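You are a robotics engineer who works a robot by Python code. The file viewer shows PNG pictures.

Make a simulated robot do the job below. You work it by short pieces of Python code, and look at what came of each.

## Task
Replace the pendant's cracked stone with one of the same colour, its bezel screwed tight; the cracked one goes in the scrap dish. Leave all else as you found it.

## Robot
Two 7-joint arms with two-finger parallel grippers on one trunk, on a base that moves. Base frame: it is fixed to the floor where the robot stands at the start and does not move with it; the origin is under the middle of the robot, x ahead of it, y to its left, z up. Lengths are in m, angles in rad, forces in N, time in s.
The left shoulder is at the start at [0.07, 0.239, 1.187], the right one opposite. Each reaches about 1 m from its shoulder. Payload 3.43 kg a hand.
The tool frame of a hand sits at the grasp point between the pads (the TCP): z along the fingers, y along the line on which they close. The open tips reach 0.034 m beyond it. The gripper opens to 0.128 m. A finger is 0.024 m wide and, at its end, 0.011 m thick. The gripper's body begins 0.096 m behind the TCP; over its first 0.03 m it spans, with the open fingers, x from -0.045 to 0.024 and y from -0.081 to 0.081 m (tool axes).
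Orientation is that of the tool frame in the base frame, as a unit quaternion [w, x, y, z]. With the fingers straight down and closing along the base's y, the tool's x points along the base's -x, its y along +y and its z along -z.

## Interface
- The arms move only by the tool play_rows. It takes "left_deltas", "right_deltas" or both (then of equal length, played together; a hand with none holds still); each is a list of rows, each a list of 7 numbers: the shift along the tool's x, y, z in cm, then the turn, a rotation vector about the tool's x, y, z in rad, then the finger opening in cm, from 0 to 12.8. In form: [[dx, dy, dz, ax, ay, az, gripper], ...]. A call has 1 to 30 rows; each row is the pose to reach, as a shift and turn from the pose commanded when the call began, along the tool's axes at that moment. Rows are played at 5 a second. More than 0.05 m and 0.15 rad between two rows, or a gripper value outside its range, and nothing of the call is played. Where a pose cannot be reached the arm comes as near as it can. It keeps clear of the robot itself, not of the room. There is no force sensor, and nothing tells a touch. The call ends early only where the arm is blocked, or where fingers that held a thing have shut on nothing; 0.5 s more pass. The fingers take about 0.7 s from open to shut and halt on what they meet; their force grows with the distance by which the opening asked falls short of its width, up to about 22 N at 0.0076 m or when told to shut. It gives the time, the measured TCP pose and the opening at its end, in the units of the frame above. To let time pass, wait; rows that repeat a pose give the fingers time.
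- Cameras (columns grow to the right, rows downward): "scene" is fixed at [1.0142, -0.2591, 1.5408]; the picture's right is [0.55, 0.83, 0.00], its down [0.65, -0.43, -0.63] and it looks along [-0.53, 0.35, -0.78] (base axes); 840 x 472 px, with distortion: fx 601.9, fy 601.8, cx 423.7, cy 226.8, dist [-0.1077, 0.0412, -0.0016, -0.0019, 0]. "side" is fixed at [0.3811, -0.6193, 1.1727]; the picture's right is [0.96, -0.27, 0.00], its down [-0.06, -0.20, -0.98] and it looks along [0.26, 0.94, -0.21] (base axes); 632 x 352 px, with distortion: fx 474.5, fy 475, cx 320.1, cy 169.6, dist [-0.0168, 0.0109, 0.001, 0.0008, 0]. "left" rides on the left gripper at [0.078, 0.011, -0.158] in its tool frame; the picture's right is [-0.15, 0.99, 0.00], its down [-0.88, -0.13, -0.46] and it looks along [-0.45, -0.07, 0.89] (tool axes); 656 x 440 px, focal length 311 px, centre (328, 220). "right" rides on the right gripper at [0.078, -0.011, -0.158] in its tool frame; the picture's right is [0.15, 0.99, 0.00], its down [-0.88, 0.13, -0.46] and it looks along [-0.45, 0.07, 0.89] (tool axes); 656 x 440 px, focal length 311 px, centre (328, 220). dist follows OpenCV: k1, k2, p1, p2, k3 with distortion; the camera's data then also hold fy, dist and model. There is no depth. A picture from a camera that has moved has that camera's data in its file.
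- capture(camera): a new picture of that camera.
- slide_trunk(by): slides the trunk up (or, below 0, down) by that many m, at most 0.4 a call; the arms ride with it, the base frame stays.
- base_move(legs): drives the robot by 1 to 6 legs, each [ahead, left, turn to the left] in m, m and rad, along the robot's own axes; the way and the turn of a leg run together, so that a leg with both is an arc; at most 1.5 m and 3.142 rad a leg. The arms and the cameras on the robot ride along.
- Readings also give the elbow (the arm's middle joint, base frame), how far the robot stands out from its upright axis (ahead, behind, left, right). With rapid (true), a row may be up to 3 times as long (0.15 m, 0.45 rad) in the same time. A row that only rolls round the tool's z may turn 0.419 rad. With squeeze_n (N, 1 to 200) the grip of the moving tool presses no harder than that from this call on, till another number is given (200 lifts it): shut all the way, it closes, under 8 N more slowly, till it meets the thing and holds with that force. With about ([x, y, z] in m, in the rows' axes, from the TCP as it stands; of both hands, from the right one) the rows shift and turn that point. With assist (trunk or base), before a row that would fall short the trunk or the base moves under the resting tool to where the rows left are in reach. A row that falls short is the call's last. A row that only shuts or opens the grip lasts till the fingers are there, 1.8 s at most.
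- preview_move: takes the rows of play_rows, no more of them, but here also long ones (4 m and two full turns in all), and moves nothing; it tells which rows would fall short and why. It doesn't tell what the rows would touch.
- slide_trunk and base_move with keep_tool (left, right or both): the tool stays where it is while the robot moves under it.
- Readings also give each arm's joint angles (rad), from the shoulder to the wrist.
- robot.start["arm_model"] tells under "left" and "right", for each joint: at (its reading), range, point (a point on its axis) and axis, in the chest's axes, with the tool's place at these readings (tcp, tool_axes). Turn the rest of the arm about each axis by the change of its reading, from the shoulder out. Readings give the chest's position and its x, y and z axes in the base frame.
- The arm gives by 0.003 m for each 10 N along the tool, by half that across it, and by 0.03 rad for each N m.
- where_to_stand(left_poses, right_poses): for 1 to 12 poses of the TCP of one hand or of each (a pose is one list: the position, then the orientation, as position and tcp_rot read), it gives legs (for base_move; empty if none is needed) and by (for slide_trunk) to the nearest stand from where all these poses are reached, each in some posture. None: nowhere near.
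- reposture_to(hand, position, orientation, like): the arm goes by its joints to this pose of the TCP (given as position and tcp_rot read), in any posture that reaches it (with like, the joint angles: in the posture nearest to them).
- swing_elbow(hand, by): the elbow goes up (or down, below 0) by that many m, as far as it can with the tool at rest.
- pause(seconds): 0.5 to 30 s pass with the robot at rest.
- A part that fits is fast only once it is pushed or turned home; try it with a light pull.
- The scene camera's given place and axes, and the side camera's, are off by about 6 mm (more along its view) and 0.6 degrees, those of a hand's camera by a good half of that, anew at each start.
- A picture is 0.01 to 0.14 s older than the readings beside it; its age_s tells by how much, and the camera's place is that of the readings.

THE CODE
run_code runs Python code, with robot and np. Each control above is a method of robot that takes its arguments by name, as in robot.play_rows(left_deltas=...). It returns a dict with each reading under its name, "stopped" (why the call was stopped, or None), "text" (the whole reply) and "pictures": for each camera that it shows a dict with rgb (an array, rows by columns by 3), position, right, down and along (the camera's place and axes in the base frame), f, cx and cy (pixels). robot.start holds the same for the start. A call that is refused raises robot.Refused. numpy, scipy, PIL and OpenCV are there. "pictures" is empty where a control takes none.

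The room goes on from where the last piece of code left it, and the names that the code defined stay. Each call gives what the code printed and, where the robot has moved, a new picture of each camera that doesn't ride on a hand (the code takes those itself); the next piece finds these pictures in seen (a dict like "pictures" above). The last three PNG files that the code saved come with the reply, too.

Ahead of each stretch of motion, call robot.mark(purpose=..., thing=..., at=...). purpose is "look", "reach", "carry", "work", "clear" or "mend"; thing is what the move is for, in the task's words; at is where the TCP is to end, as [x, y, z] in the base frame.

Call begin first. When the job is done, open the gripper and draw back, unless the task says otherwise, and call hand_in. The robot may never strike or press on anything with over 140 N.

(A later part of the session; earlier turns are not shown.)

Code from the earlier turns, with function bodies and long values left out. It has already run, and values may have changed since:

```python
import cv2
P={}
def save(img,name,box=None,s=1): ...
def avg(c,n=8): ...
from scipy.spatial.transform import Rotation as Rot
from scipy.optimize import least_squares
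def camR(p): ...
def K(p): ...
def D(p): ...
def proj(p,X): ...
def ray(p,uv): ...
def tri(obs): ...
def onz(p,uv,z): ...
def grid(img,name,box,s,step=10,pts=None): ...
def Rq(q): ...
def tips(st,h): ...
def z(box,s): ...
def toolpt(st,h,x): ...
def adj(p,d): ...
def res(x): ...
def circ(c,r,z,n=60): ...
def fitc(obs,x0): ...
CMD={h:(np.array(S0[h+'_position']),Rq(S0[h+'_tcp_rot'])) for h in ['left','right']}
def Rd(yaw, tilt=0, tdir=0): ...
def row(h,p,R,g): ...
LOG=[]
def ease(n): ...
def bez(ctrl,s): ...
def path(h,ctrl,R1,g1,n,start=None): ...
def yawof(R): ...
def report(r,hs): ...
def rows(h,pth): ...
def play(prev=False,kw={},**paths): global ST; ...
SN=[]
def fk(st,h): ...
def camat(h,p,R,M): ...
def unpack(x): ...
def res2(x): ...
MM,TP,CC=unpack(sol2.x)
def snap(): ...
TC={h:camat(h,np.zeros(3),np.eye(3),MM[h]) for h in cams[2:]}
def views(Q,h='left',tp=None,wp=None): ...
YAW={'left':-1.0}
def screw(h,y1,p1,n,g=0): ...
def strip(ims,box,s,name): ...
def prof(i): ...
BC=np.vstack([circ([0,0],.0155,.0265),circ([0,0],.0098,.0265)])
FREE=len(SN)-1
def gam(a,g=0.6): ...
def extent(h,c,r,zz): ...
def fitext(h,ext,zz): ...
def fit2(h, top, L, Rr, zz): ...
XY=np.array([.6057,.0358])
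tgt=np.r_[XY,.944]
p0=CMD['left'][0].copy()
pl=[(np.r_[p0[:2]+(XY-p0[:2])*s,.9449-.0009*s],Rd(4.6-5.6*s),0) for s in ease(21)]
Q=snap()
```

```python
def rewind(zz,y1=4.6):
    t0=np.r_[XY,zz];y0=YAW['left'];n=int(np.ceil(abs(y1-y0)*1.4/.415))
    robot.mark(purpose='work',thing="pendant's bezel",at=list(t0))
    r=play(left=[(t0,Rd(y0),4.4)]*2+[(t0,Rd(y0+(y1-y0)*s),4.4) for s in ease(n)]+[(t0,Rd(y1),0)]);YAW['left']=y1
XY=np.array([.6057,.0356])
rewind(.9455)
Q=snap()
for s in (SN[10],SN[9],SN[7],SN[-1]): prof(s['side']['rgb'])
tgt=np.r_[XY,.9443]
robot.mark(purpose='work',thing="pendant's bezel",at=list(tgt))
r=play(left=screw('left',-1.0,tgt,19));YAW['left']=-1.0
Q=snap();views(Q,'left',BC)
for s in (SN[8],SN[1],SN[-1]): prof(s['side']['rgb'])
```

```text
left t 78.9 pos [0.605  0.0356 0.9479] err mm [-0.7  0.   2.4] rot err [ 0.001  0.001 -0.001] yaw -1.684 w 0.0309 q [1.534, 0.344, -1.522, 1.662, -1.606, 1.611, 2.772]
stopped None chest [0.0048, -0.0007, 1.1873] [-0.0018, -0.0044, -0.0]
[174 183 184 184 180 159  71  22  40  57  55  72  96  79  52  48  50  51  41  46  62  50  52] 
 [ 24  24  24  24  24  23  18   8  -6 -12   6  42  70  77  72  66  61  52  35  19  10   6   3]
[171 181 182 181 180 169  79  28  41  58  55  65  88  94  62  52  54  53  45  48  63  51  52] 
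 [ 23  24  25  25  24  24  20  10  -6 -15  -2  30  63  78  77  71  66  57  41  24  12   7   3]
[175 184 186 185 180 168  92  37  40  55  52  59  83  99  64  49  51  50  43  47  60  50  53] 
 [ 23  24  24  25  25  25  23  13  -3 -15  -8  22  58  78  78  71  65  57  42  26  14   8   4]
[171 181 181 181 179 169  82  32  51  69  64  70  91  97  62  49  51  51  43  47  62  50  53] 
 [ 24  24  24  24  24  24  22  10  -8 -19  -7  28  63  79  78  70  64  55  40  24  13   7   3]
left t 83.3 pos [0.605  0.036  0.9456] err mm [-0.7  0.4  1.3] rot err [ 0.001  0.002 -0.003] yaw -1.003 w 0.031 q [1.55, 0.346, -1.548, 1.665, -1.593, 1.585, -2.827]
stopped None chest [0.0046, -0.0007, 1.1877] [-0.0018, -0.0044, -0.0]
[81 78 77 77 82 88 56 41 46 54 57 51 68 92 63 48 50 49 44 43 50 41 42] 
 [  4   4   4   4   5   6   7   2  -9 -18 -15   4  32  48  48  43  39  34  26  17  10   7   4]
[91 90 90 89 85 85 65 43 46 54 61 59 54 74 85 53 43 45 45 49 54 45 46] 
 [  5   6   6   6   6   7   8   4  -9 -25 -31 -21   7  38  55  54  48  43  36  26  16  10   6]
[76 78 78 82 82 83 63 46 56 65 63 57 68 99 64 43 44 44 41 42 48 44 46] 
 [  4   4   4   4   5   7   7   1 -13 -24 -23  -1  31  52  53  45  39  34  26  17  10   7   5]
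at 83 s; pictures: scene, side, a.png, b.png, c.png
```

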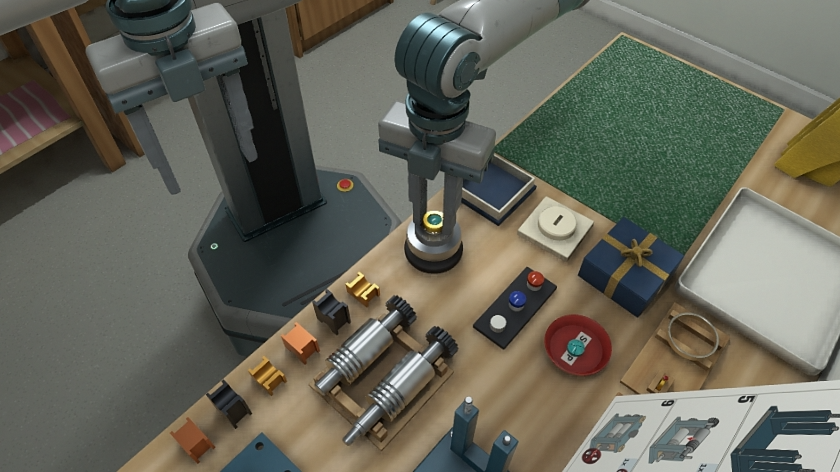

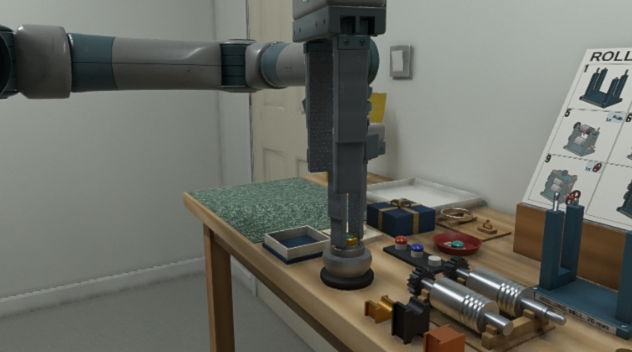

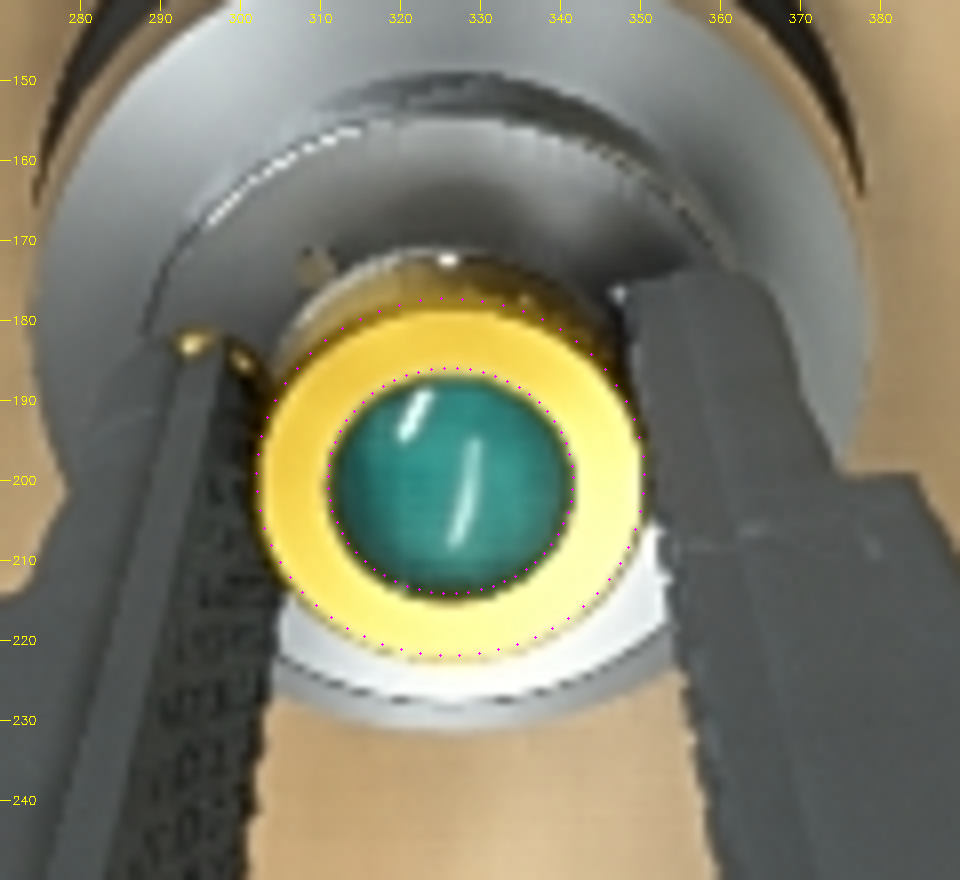

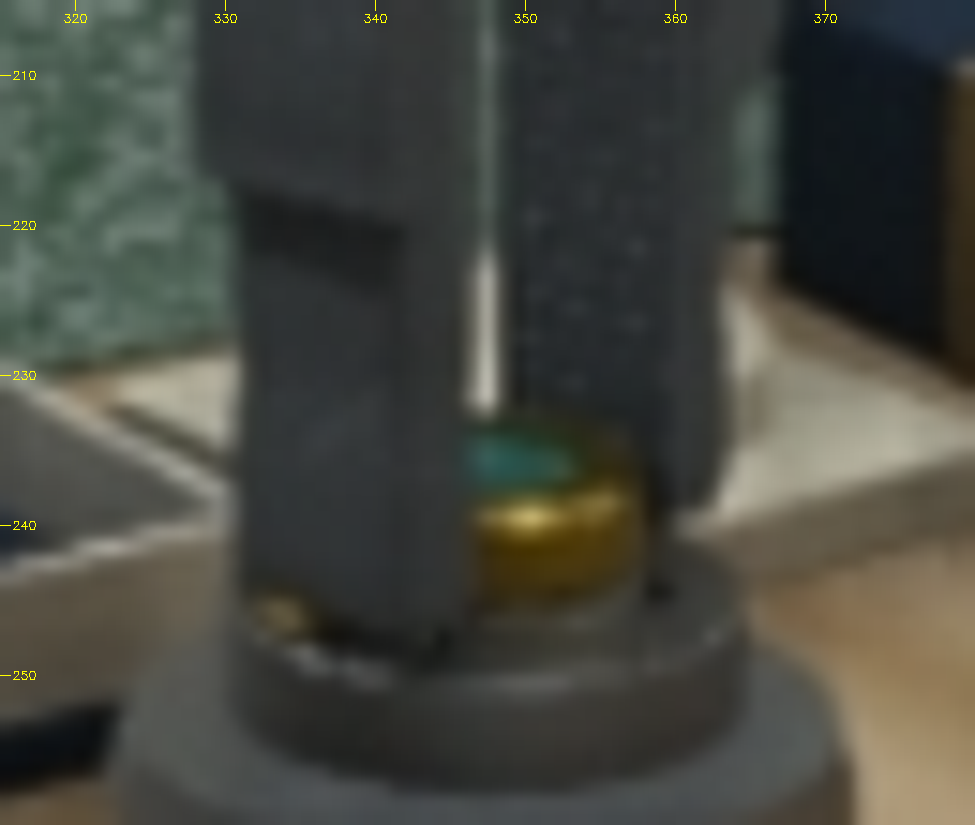

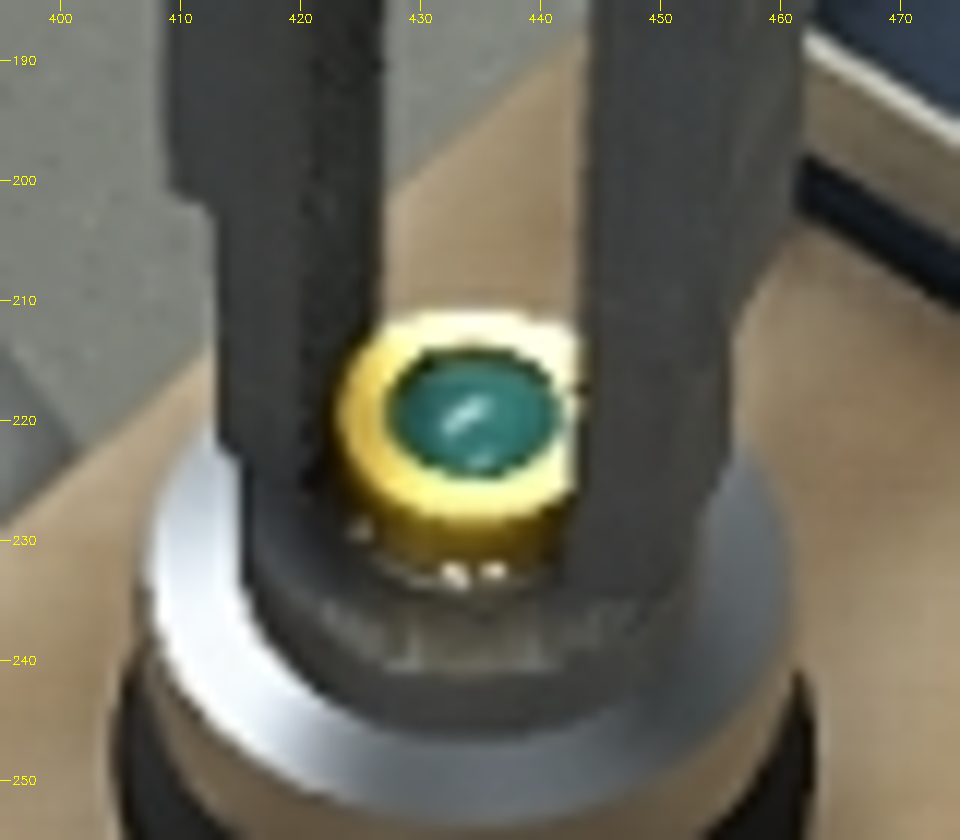

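```python
rewind(.9455)
Q=snap()
for s in (SN[7],SN[3],SN[-1]): prof(s['side']['rgb'])
tgt=np.r_[XY,.9446]
robot.mark(purpose='work',thing="pendant's bezel",at=list(tgt))
r=play(left=screw('left',-1.0,tgt,19));YAW['left']=-1.0
Q=snap();views(Q,'left',BC)
for s in (SN[1],SN[-1]): prof(s['side']['rgb'])
```

```text
left t 88.3 pos [0.605  0.0363 0.947 ] err mm [-0.7  0.7  1.5] rot err [-0.003  0.     0.002] yaw -1.681 w 0.0305 q [1.538, 0.347, -1.52, 1.667, -1.602, 1.607, 2.777]
stopped None chest [0.0065, -0.0018, 1.1843] [-0.0018, -0.0044, -0.0]
[175 184 186 185 180 168  92  37  40  55  52  59  83  99  64  49  51  50  43  47  60  50  53] 
 [ 23  24  24  25  25  25  23  13  -3 -15  -8  22  58  78  78  71  65  57  42  26  14   8   4]
[174 185 184 184 180 170 116  50  40  57  57  58  82 105  72  50  49  49  50  54  63  51  54] 
 [ 24  24  25  25  25  25  24  14  -2 -18 -17   9  48  74  77  70  63  57  45  28  15   8   4]
[172 182 181 180 178 167 109  50  51  66  63  63  84 102  72  52  50  50  48  53  62  52  54] 
 [ 24  24  25  24  25  25  24  15  -4 -20 -16  13  53  77  79  72  64  57  45  28  14   8   6]
left t 92.6 pos [0.6051 0.036  0.9469] err mm [-0.6  0.4  2.3] rot err [-0.004 -0.003 -0.003] yaw -1.003 w 0.0305 q [1.552, 0.349, -1.553, 1.669, -1.593, 1.576, -2.824]
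stopped None chest [0.0046, -0.0014, 1.1891] [-0.0018, -0.0044, -0.0]
[91 90 90 89 85 85 65 43 46 54 61 59 54 74 85 53 43 45 45 49 54 45 46] 
 [  5   6   6   6   6   7   8   4  -9 -25 -31 -21   7  38  55  54  48  43  36  26  16  10   6]
[74 72 72 74 76 76 60 47 54 65 68 64 67 89 69 45 43 44 43 45 47 42 46] 
 [  3   3   2   2   3   4   6   2 -11 -25 -29 -14  15  40  47  42  37  32  26  18  12   8   6]
at 93 s; pictures: scene, side, a.png, b.png, c.png
```

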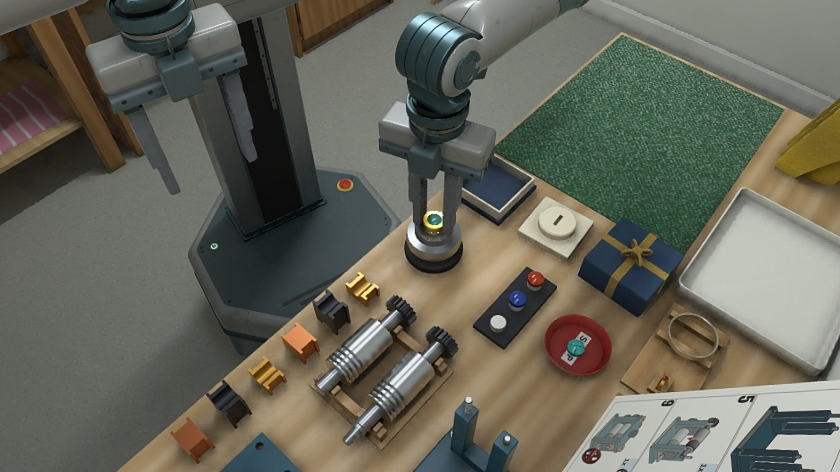

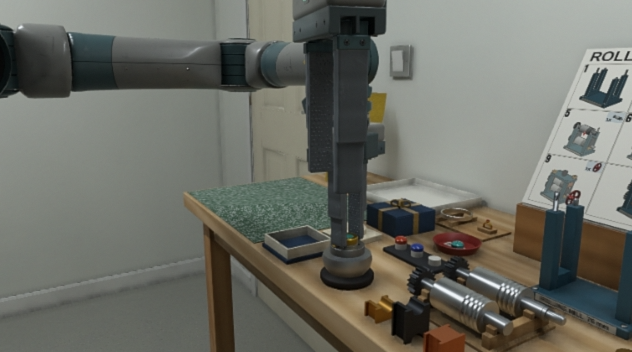

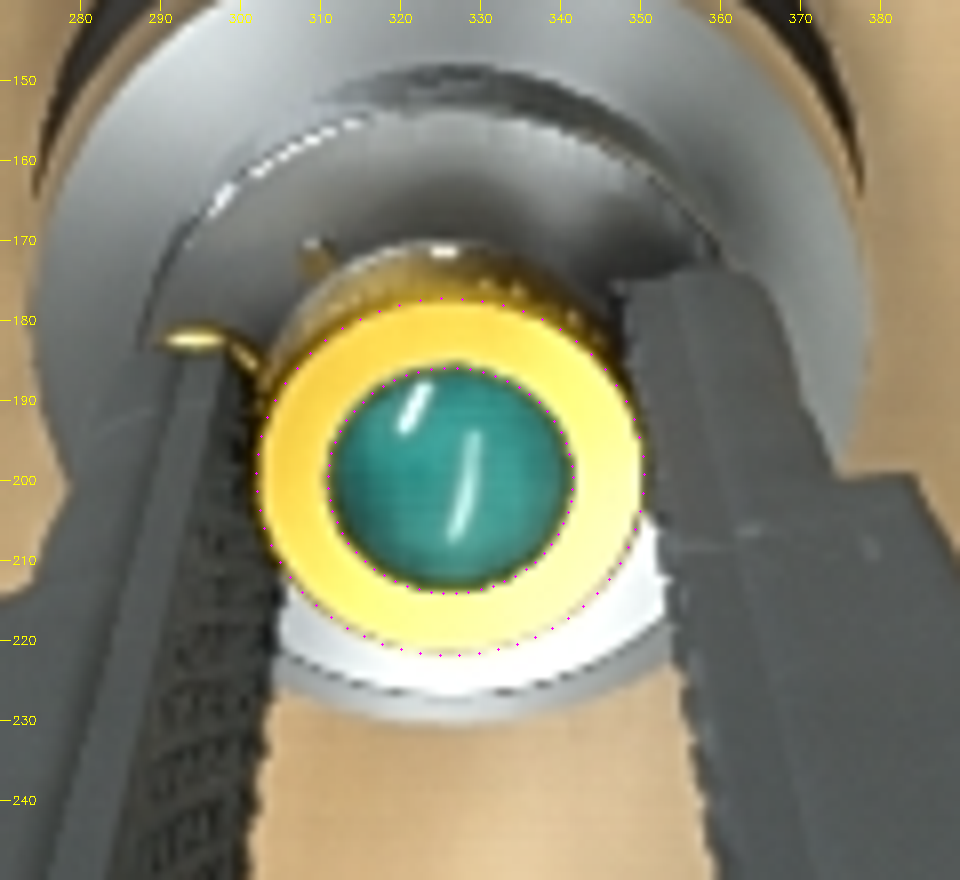

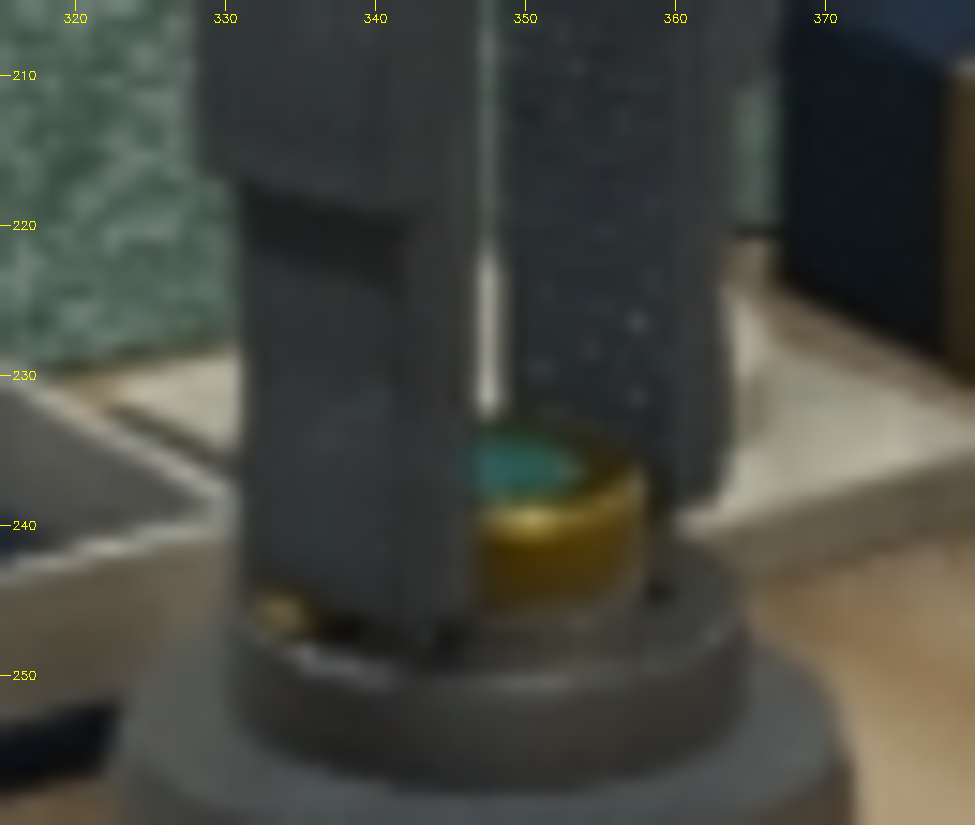

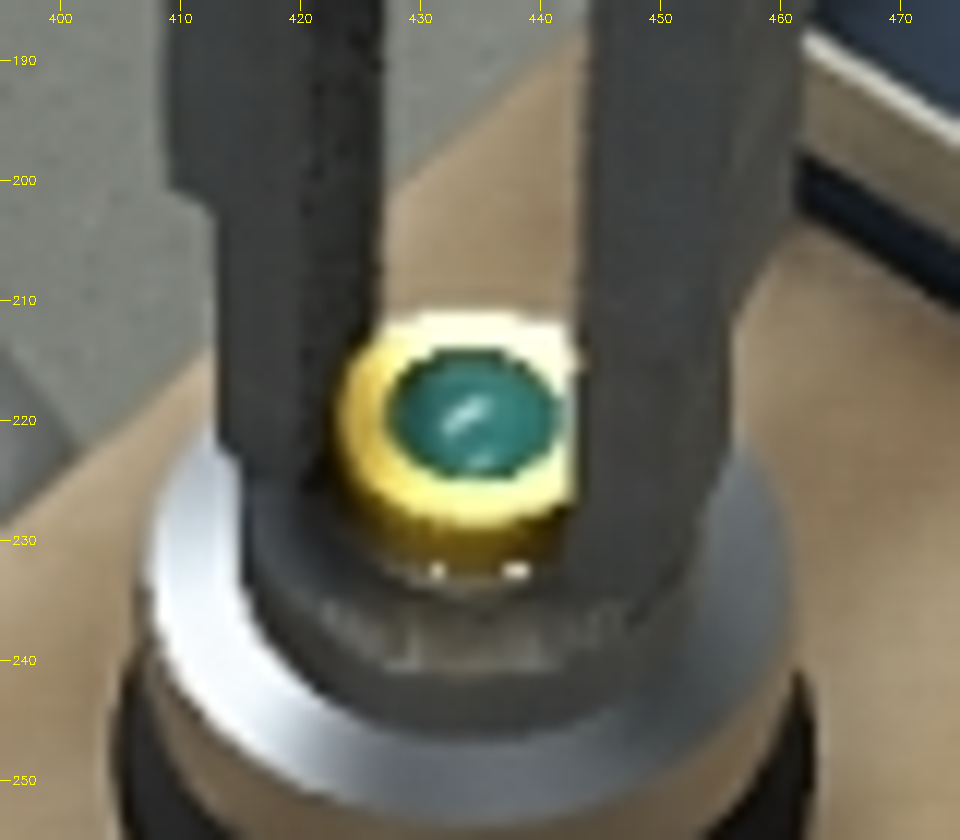

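```python
rewind(.945,2.1)
Q=snap();A4=len(SN)-1
tgt=np.r_[XY,.9447]
robot.mark(purpose='work',thing="pendant's bezel",at=list(tgt))
r=play(left=screw('left',-0.6,tgt,13));YAW['left']=-0.6
Q=snap();views(Q,'left',BC)
strip([P['scene']['rgb'],SN[1]['scene']['rgb'],SN[A4]['scene']['rgb'],SN[-1]['scene']['rgb']],(418,206,452,240),11,'c.png')
for s in (SN[1],SN[A4],SN[-1]): prof(s['side']['rgb'])
```

```text
left t 96.3 pos [0.6053 0.0358 0.9472] err mm [-0.4  0.2  2.2] rot err [0.    0.    0.002] yaw 2.102 w 0.0308 q [1.557, 0.346, -1.552, 1.665, -1.587, 1.585, 0.278]
stopped None chest [0.0054, -0.0027, 1.1865] [-0.0018, -0.0044, -0.0]
left t 99.4 pos [0.6051 0.0362 0.947 ] err mm [-0.6  0.6  2.3] rot err [0.001 0.004 0.003] yaw -0.597 w 0.0311 q [1.562, 0.346, -1.564, 1.662, -1.58, 1.574, -2.423]
stopped None chest [0.0055, -0.0014, 1.1874] [-0.0018, -0.0044, -0.0]
[91 90 90 89 85 85 65 43 46 54 61 59 54 74 85 53 43 45 45 49 54 45 46] 
 [  5   6   6   6   6   7   8   4  -9 -25 -31 -21   7  38  55  54  48  43  36  26  16  10   6]
[103 104 106 107 107 102  74  48  63  78  80  75  68  82  67  45  44  44  44  46  52  44  46] 
 [  8   9   9   9  10  10  10   2 -16 -36 -40 -24   8  38  50  48  45  42  35  24  14   8   5]
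[42 42 42 43 44 47 50 50 50 50 50 48 47 47 47 47 47 45 44 43 40 34 37] 
 [-1 -2 -2 -1 -2 -2 -2 -2 -2 -3 -3 -3 -2 -2 -2 -2 -2 -2 -1  0  2  3  4]
at 99 s; pictures: scene, side, a.png, b.png, c.png
```

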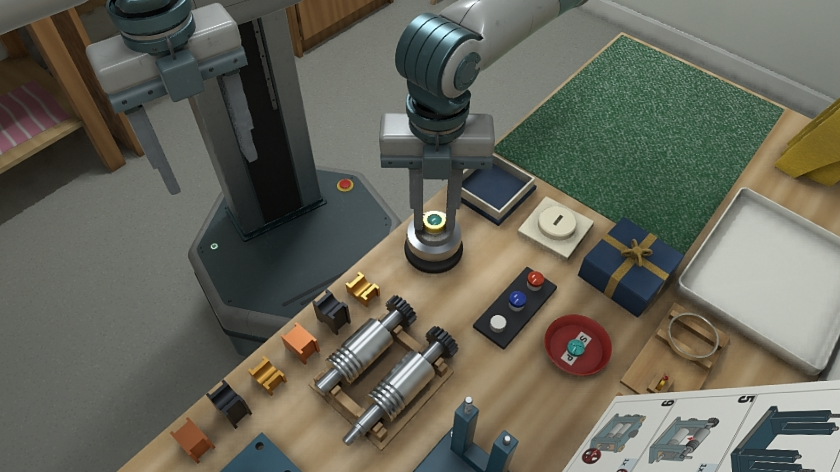

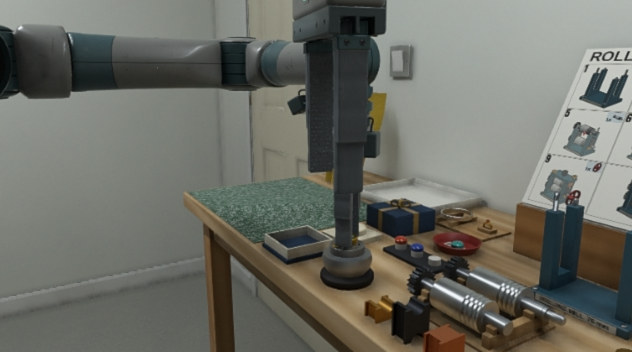

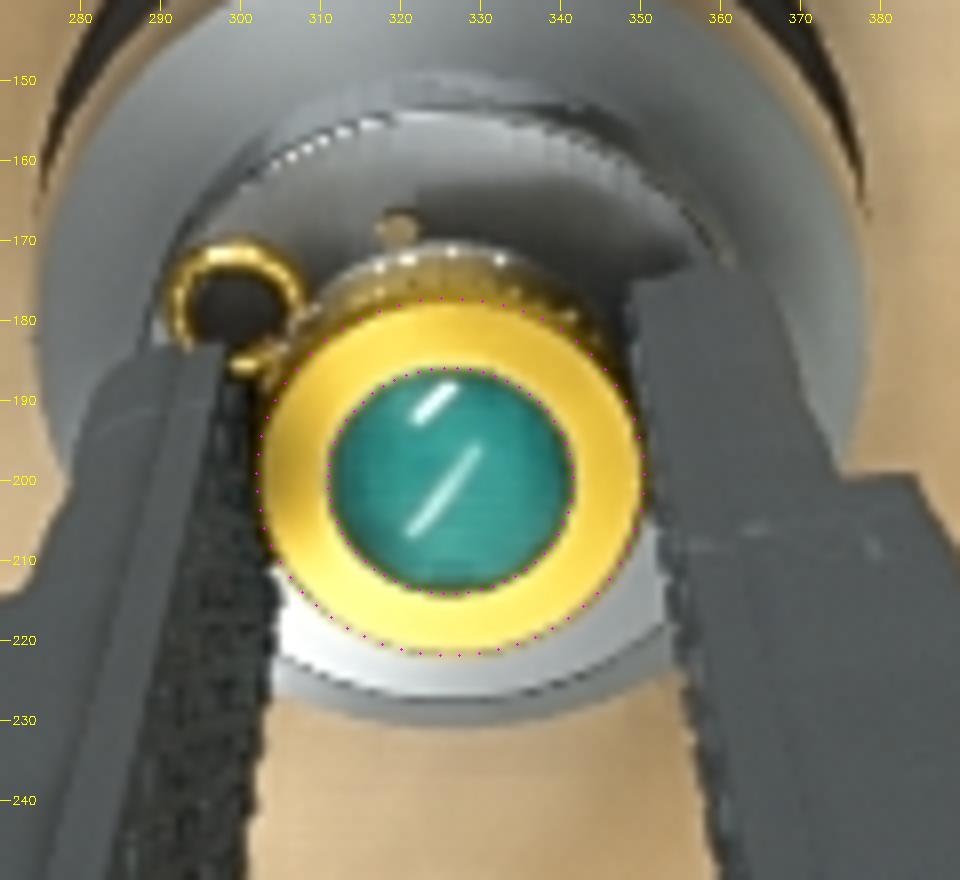

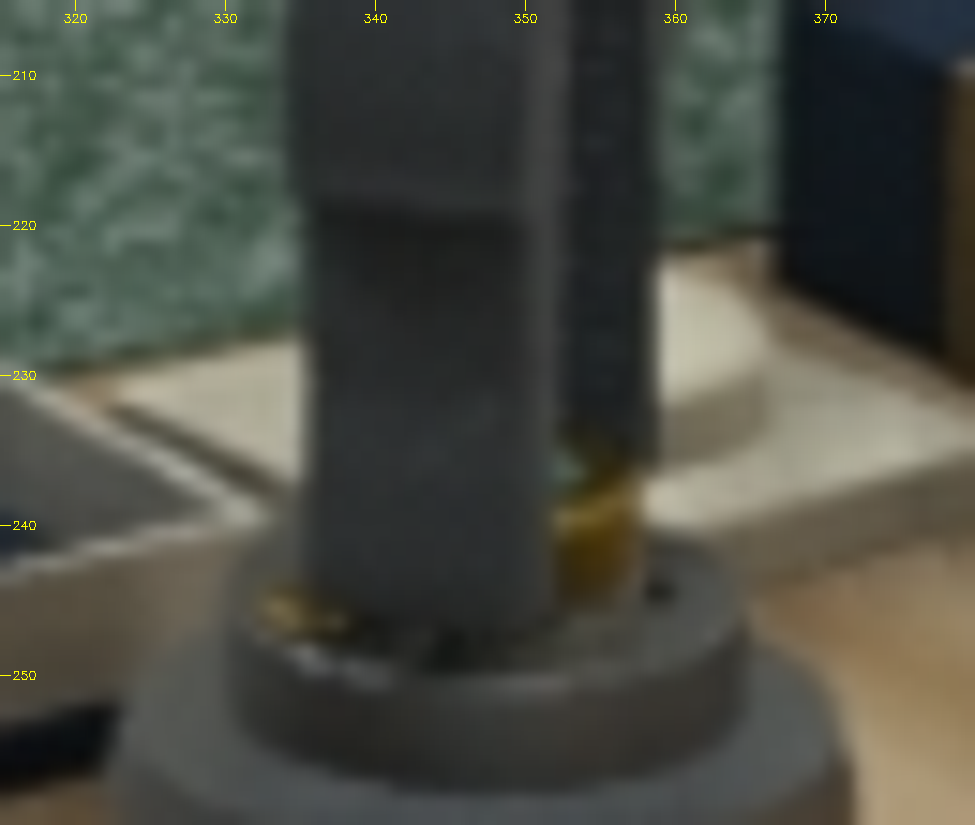

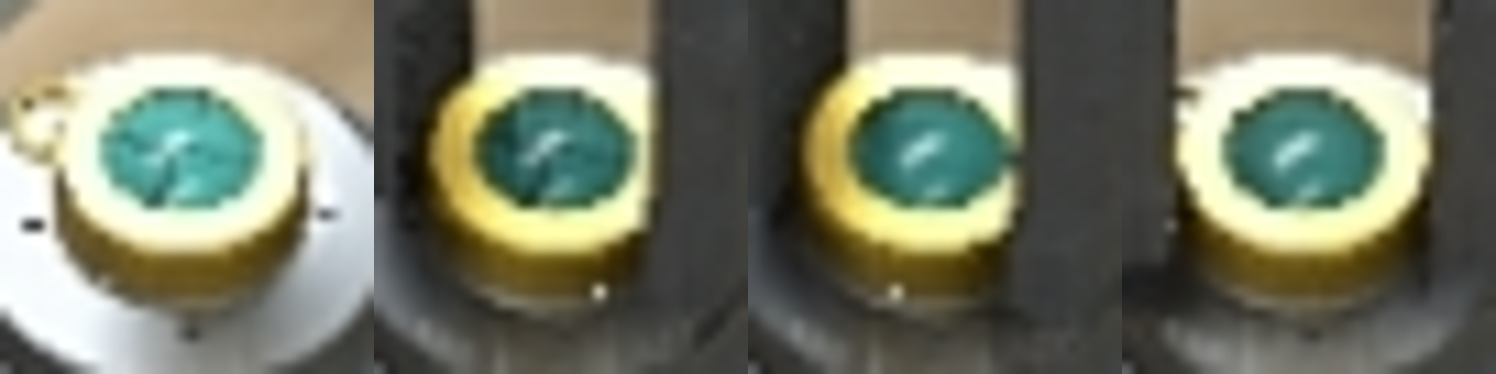

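```python
B4s=avg('scene',12)['rgb'];B4r=avg('right',12)['rgb']
robot.mark(purpose='work',thing="pendant's bezel",at=list(tgt))
r=play(left=screw('left',-1.0,tgt,4));YAW['left']=-1.0
Q=snap()
C4s=avg('scene',12)['rgb'];C4r=avg('right',12)['rgb']
strip([SN[1]['left']['rgb'],SN[-2]['left']['rgb'],SN[-1]['left']['rgb']],(296,165,356,228),8,'a.png')
strip([SN[1]['scene']['rgb'],SN[A4-1]['scene']['rgb'],B4s,C4s],(418,206,452,240),11,'c.png')
strip([gam(SN[1]['side']['rgb']),gam(SN[A4-1]['side']['rgb']),gam(SN[-1]['side']['rgb'])],(342,228,364,252),22,'b.png')
for s in (SN[1],SN[A4-1],SN[-1]): prof(s['side']['rgb'])
for im in (P['scene']['rgb'],SN[1]['scene']['rgb'],SN[A4-1]['scene']['rgb'],B4s,C4s): print(im[227:235,428:442].mean(2).astype(int),'\n')
```

```text
left t 100.5 pos [0.605  0.0362 0.9471] err mm [-0.7  0.6  2.4] rot err [-0.004 -0.003  0.006] yaw -0.994 w 0.0311 q [1.56, 0.349, -1.56, 1.669, -1.585, 1.573, -2.817]
stopped None chest [0.0055, -0.0015, 1.1874] [-0.0018, -0.0044, -0.0]
[91 90 90 89 85 85 65 43 46 54 61 59 54 74 85 53 43 45 45 49 54 45 46] 
 [  5   6   6   6   6   7   8   4  -9 -25 -31 -21   7  38  55  54  48  43  36  26  16  10   6]
[74 72 72 74 76 76 60 47 54 65 68 64 67 89 69 45 43 44 43 45 47 42 46] 
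 [  3   3   2   2   3   4   6   2 -11 -25 -29 -14  15  40  47  42  37  32  26  18  12   8   6]
[74 72 71 71 74 76 59 47 55 64 67 63 61 80 79 50 43 44 44 45 47 42 47] 
 [  3   3   3   2   2   3   5   1 -12 -26 -30 -17   9  36  46  44  38  33  27  18  12   8   7]
[[163 204 234 236 241 242 243 242 240 238 226 207 172  90]
 [ 84 101 157 179 194 196 196 193 189 182 151  97  86  63]
 [ 71  80  78  95  97  96  94  93  92  88  88  67  56  55]
 [ 73  76  74  77  73  71  72  72  68  67  67  65  66  60]
 [ 90  74  77  79  72  73  74  75  73  73  69  66  67  68]
 [ 93  77  77  77  72  74  74  75  74  73  79  81  84  81]
 [207 138  97  99  92  94  98  99  98  99  96  83  88  92]
 [223 208 190 160 131 113  92  78  83  85  79  87  97 111]] 

[[134 173 205 215 223 224 224 224 224 220 206 190 137  51]
 [ 73  85 125 157 179 182 180 180 179 163 126  69  50  31]
 [ 65  75  72  86  89  86  83  80  77  68  67  39  33  27]
 [ 68  74  72  72  67  64  61  55  50  45  44  35  36  31]
 [ 70  75  74  76  70  65  64  61  55  47  55  35  38  39]
 [ 96  97  83  77  70  67  64  63  56  59 184  58  52  48]
 [ 57 104 113 111  99  93  89  88  80  71  86  51  51  46]
 [ 43  45  47  65  85  86  73  73  66  61  51  52  53  56]] 

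[[113 178 190 204 209 224 225 224 222 211 189 179 126  33]
 [ 74  89  90 135 141 173 176 175 161 125  70  51  33  27]
 [ 58  72  68  89  79  81  83  79  74  64  62  39  33  35]
 [ 62  66  66  67  67  64  65  63  60  52  43  41  37  38]
 [ 60  68  64  74  67  66  65  63  55  56  52  38  37  43]
 [ 78  89  84 175  75  67  68  64  65 177 198  62  52  50]
 [ 53  90  98 114  92  91  92  90  83  91  85  50  48  45]
 [ 43  45  47  62  78  85  73  68  66  54  44  44  47  48]] 

[[149 195 224 229 234 233 232 230 228 225 215 195 152  74]
 [ 75  90 143 167 186 185 183 183 180 171 145  87  75  55]
 [ 64  74  70  85  90  90  90  85  89  80  79  54  46  44]
 [ 63  69  68  69  67  69  68  62  64  58  56  54  51  47]
 [ 65  69  71  72  66  65  63  63  60  60  59  56  55  56]
 [ 87  89  78  73  68  67  65  67  61  63  66  68  72  64]
 [ 58  92 103 104  92  92  92  94  83  87  86  72  65  59]
 [ 56  58  53  65  81  89  81  77  73  68  56  61  66  78]] 

[[121 179 199 210 222 223 223 224 223 221 212 185 134  45]
 [ 75  88 111 151 180 179 179 178 175 161 134  57  44  31]
 [ 62  73  66  84  87  83  83  79  84  69  64  34  27  25]
 [ 63  67  65  67  63  64  62  58  61  51  46  36  31  27]
 [ 66  67  68  70  65  66  65  62  59  54  49  39  33  33]
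 [ 84  80  77  72  66  66  66  65  61  56  56  51  47  41]
 [ 56  92 105 103  93  92  91  90  85  81  71  55  45  44]
 [ 44  46  48  64  78  84  76  74  69  63  52  54  56  59]]
at 101 s; pictures: scene, side, a.png, c.png, b.png
```

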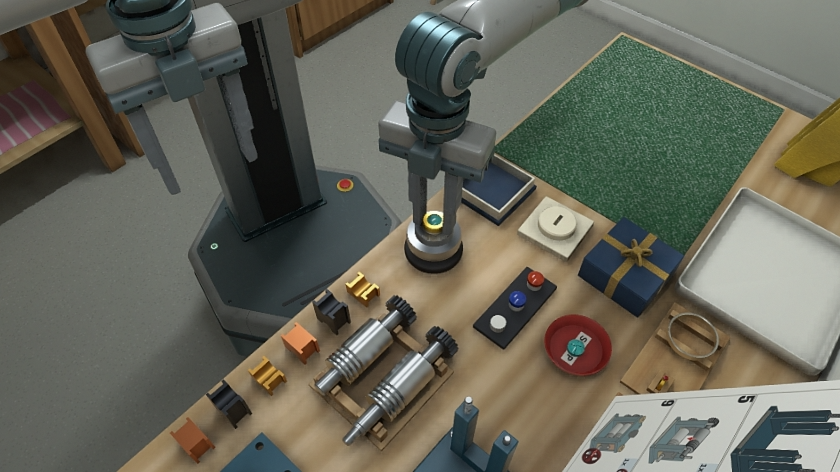

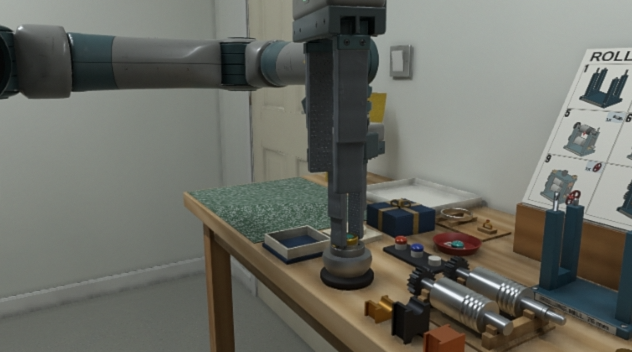

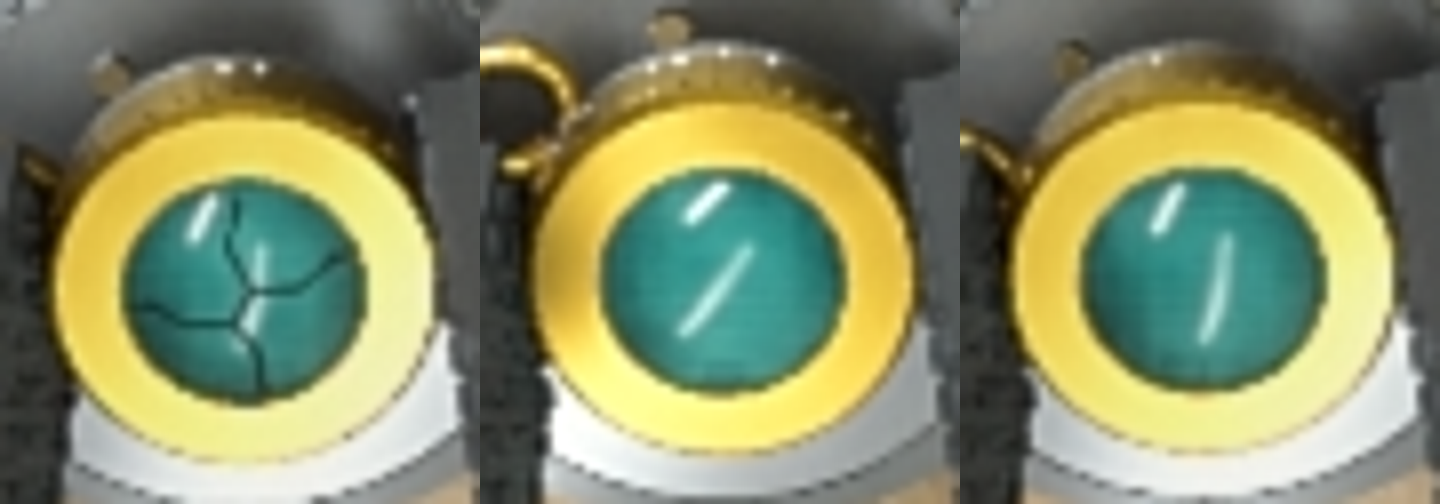

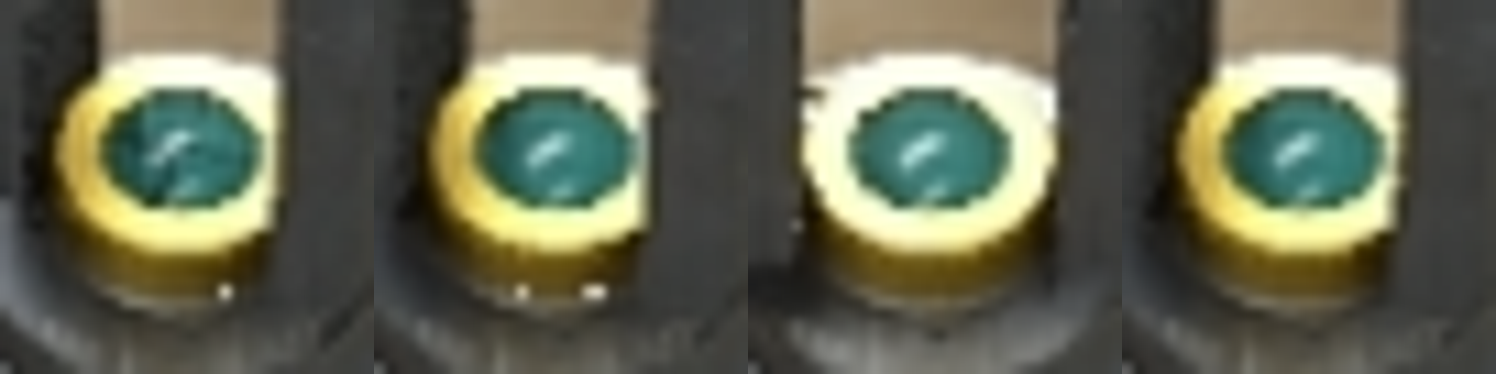

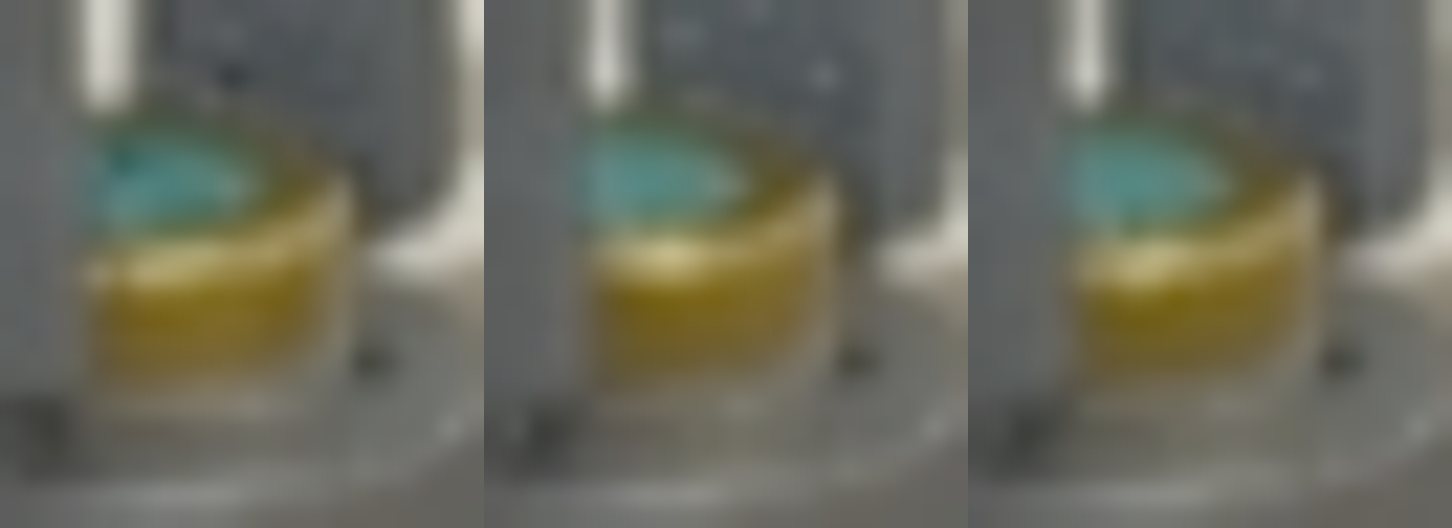

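```python
sd_=avg('side',12)['rgb']
for nm,im in (('start',SN[1]['side']['rgb']),('2nd',SN[A4-3]['side']['rgb']),('3rd',SN[A4-1]['side']['rgb']),('now',sd_)):
    a=im[236:247,349:355].astype(float); L=a.mean((1,2)); w=np.clip(L[1:6]-55,0,None)
    print(nm,np.round(L),round((w*np.arange(237,242)).sum()/w.sum(),3))
def hp(im):
    a=im[229:233,428:440].astype(float).mean(2);return (a[:,1:-1]-(a[:,2:]+a[:,:-2])/2).ravel()
L={'P':P['scene']['rgb'],'S0':SN[0]['scene']['rgb'],'S1':SN[1]['scene']['rgb'],'2nd':SN[A4-3]['scene']['rgb'],'3rd':SN[A4-1]['scene']['rgb'],'A4':SN[A4]['scene']['rgb'],'B4':B4s,'C4':C4s}
print(list(L));print(np.round(np.corrcoef([np.clip(hp(v),-6,6) for v in L.values()]),2))
strip([gam(SN[1]['right']['rgb']),gam(B4r),gam(C4r)],(480,222,520,262),12,'a.png')
print([(r['t'],r['left_width']) for c,r in LOG])
```

```text
start [58. 50. 57. 94. 80. 51. 47. 47. 49. 61. 69.] 239.355
2nd [ 56.  52.  82. 111.  68.  45.  45.  44.  40.  50.  62.] 238.85
3rd [ 63.  54.  67. 103.  73.  46.  44.  43.  45.  55.  62.] 239.085
now [62. 53. 60. 97. 80. 47. 42. 42. 43. 54. 61.] 239.275
['P', 'S0', 'S1', '2nd', '3rd', 'A4', 'B4', 'C4']
[[ 1.    0.85  0.44 -0.41  0.26  0.5   0.45  0.62]
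 [ 0.85  1.    0.72 -0.37  0.38  0.47  0.56  0.72]
 [ 0.44  0.72  1.   -0.1   0.52  0.31  0.7   0.66]
 [-0.41 -0.37 -0.1   1.   -0.55 -0.33 -0.25 -0.35]
 [ 0.26  0.38  0.52 -0.55  1.    0.6   0.55  0.39]
 [ 0.5   0.47  0.31 -0.33  0.6   1.    0.56  0.55]
 [ 0.45  0.56  0.7  -0.25  0.55  0.56  1.    0.81]
 [ 0.62  0.72  0.66 -0.35  0.39  0.55  0.81  1.  ]]
[(3.6, 0.05), (5.5, 0.031), (7.8, 0.031), (11.2, 0.031), (11.8, 0.031), (16.4, 0.0438), (19.7, 0.0306), (21.9, 0.0306), (27.3, 0.0311), (29.6, 0.0311), (32.2, 0.0311), (37.4, 0.031), (39.6, 0.031), (41.0, 0.031), (45.1, 0.031), (46.3, 0.031), (47.5, 0.031), (48.7, 0.031), (52.5, 0.031), (53.1, 0.031), (55.5, 0.031), (56.9, 0.031), (57.9, 0.031), (59.0, 0.031), (61.8, 0.031), (62.8, 0.031), (64.3, 0.031), (68.0, 0.031), (69.3, 0.0309), (73.9, 0.0309), (78.9, 0.0309), (83.3, 0.031), (88.3, 0.0305), (92.6, 0.0305), (96.3, 0.0308), (99.4, 0.0311), (100.5, 0.0311)]
at 101 s; pictures: a.png
```

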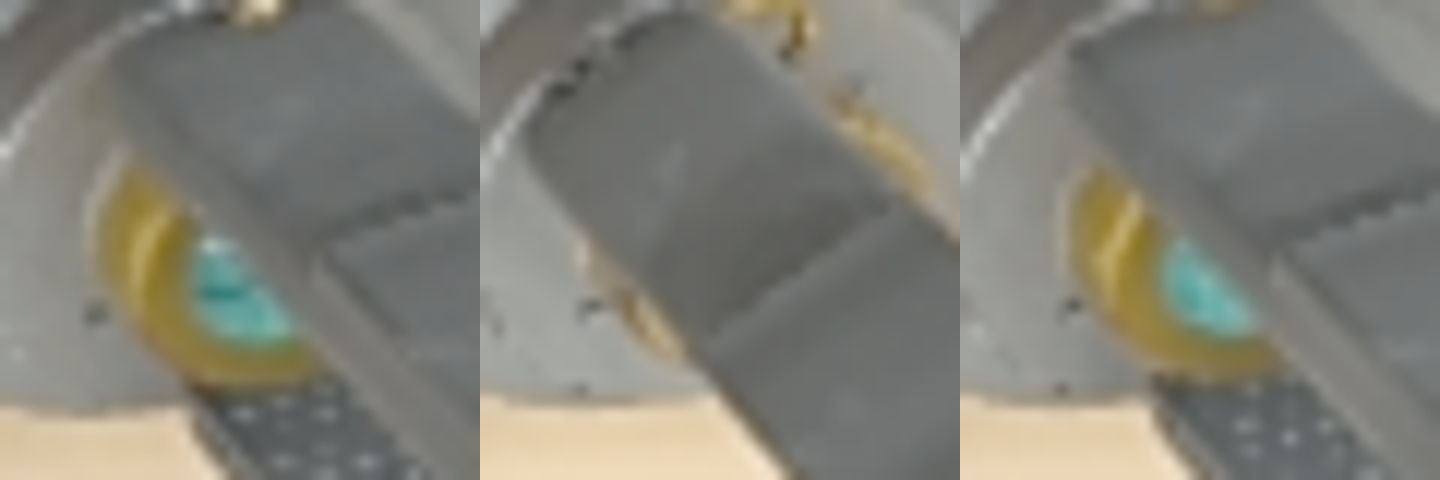

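```python
ref=SN[-1]['left']['rgb'];g0=cv2.cvtColor(ref,cv2.COLOR_RGB2GRAY)
mask=np.zeros_like(g0);mask[:270]=255;mask[110:,200:440]=0
f0=cv2.goodFeaturesToTrack(g0,200,0.02,8,mask=mask)
Rm=MM['left'][1]
for i,s in enumerate(SN):
    if abs(yawof(s['cmd']['left'][1])+1)<.01 and s['cmd']['left'][0][2]<.95:
        g1=cv2.cvtColor(s['left']['rgb'],cv2.COLOR_RGB2GRAY);g1=np.clip(g1*(g0[mask>0].mean()/g1[mask>0].mean()),0,255).astype(np.uint8)
        f1,ok,e=cv2.calcOpticalFlowPyrLK(g0,g1,f0,None,winSize=(15,15),maxLevel=2)
        a=f0[ok.ravel()==1,0];b=f1[ok.ravel()==1,0]
        X=np.array([onz(TC['left'],u+.5,.085 if u[0]>235 else .75) for u in a])
        fn=lambda x:(proj(camat('left',x[:3],Rot.from_rotvec(x[3:]).as_matrix(),MM['left']),X)-b-.5).ravel()
        so=least_squares(fn,np.zeros(6),loss='soft_l1',f_scale=.2,x_scale=.001)
        print(i,s['st']['t'],s['st']['left_width'],np.round(so.x*1000,1),np.median(abs(so.fun)).round(2),len(a))
```

```text
1 5.5 0.031 [ 1.1 -0.1 -0.4 -4.   2.2  8.3] 0.19 65
5 16.4 0.0438 [-0.4 -1.  -1.3 -0.3  7.5  7.3] 0.24 64
8 27.3 0.0311 [-0.7 -0.  -1.1  0.   3.9  8.1] 0.21 65
11 37.4 0.031 [-0.7  0.  -1.4  2.5  4.3  8.8] 0.27 64
28 73.9 0.0309 [-0.2 -0.1 -1.2  0.4 -2.   3.3] 0.07 65
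30 83.3 0.031 [ 0.1  0.1  0.6 -0.3  2.1  7.6] 0.08 65
32 92.6 0.0305 [-0.2 -0.   0.1 -0.1 -2.   7.3] 0.08 65
35 100.5 0.0311 [0. 0. 0. 0. 0. 0.] 0.0 65
at 101 s; pictures: none, as the robot has not moved
```

```python
from scipy.ndimage import map_coordinates,gaussian_filter
def hole_center(im):
    a=im.astype(float);m=gaussian_filter(a[...,0]-a[...,2],.6)
    c=np.array([326.3,199.8]);pts=[]
    for th in np.linspace(0,2*np.pi,48,endpoint=False):
        rr=np.arange(10,20,.1);d=np.array([np.cos(th),np.sin(th)])
        v=map_coordinates(a[...,0],[c[1]+rr*d[1]-.5,c[0]+rr*d[0]-.5],order=3);k=np.argmax(np.gradient(v));pts.append(c+rr[k]*d)
    X=np.array([onz(TC['left'],p,.0268)[:2] for p in pts])
    s=least_squares(lambda x:(np.hypot(*(X-x[:2]).T)-x[2])*1000,[0,0,.01],loss='soft_l1',f_scale=.1,x_scale=.001);return s.x
vv,uu=np.mgrid[165:230,296:357]
XT=np.array([onz(TC['left'],(u+.5,v+.5),.0272)[:2] for u,v in zip(uu.ravel(),vv.ravel())])
Ns=np.arange(16,100)
def spec(im):
    c=hole_center(im);g=np.log(im.astype(float).mean(2)+10);g=np.clip(g-gaussian_filter(g,1.2),-.15,.15)[165:230,296:357].ravel()
    d=XT-c[:2];rr=np.hypot(*d.T);th=np.arctan2(d[:,1],d[:,0])
    w=np.exp(-((rr-.0155)/.0006)**2)*(abs(np.sin(th))<.8)
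    return np.array([(w*g*np.exp(1j*N*th)).sum()/w.sum() for N in Ns])
idx=[1,2,3,4,6,7,8,9,10,11,12,13,26,27,28,29,30,31,32,33,34,35]
SPC={i:spec(SN[i]['left']['rgb']) for i in idx}
pw=np.mean([abs(SPC[i]) for i in idx],0);o=np.argsort(-pw)[:6];print(Ns[o],pw[o],np.median(pw))
for i in idx: print(i,SN[i]['st']['t'],[(round(abs(SPC[i][k]),4),round(np.angle(SPC[i][k]),2)) for k in o[:2]])
```

```text
[99 97 98 95 67 93] [0.0044 0.0043 0.0039 0.0037 0.0032 0.0032] 0.0023802394876571717
1 5.5 [(np.float64(0.0084), np.float64(-1.21)), (np.float64(0.009), np.float64(-0.06))]
2 7.8 [(np.float64(0.0031), np.float64(1.25)), (np.float64(0.0035), np.float64(3.06))]
3 11.2 [(np.float64(0.0032), np.float64(-1.12)), (np.float64(0.0046), np.float64(0.51))]
4 11.8 [(np.float64(0.0051), np.float64(-1.05)), (np.float64(0.0052), np.float64(0.12))]
6 19.7 [(np.float64(0.004), np.float64(1.22)), (np.float64(0.0053), np.float64(2.67))]
7 21.9 [(np.float64(0.0026), np.float64(-0.38)), (np.float64(0.0021), np.float64(2.12))]
8 27.3 [(np.float64(0.004), np.float64(-2.84)), (np.float64(0.005), np.float64(-1.32))]
9 29.6 [(np.float64(0.0031), np.float64(0.52)), (np.float64(0.0044), np.float64(1.94))]
10 32.2 [(np.float64(0.0048), np.float64(-1.11)), (np.float64(0.0023), np.float64(-0.71))]
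11 37.4 [(np.float64(0.0062), np.float64(2.4)), (np.float64(0.0026), np.float64(-1.33))]
12 39.6 [(np.float64(0.0012), np.float64(0.57)), (np.float64(0.0032), np.float64(2.97))]
13 41.0 [(np.float64(0.0075), np.float64(-3.08)), (np.float64(0.0042), np.float64(-2.18))]
26 68.0 [(np.float64(0.0068), np.float64(2.0)), (np.float64(0.004), np.float64(-2.42))]
27 69.3 [(np.float64(0.0062), np.float64(2.91)), (np.float64(0.0067), np.float64(-1.9))]
28 73.9 [(np.float64(0.0058), np.float64(1.27)), (np.float64(0.0024), np.float64(-2.41))]
29 78.9 [(np.float64(0.0011), np.float64(0.14)), (np.float64(0.0025), np.float64(0.98))]
30 83.3 [(np.float64(0.002), np.float64(0.12)), (np.float64(0.0077), np.float64(2.9))]
31 88.3 [(np.float64(0.0046), np.float64(2.31)), (np.float64(0.0046), np.float64(-2.4))]
32 92.6 [(np.float64(0.0076), np.float64(1.14)), (np.float64(0.0036), np.float64(-2.76))]
33 96.3 [(np.float64(0.0022), np.float64(-2.0)), (np.float64(0.0026), np.float64(-0.99))]
34 99.4 [(np.float64(0.0022), np.float64(-1.11)), (np.float64(0.005), np.float64(2.01))]
35 100.5 [(np.float64(0.0045), np.float64(1.03)), (np.float64(0.0048), np.float64(2.7))]
at 101 s; pictures: none, as the robot has not moved
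```

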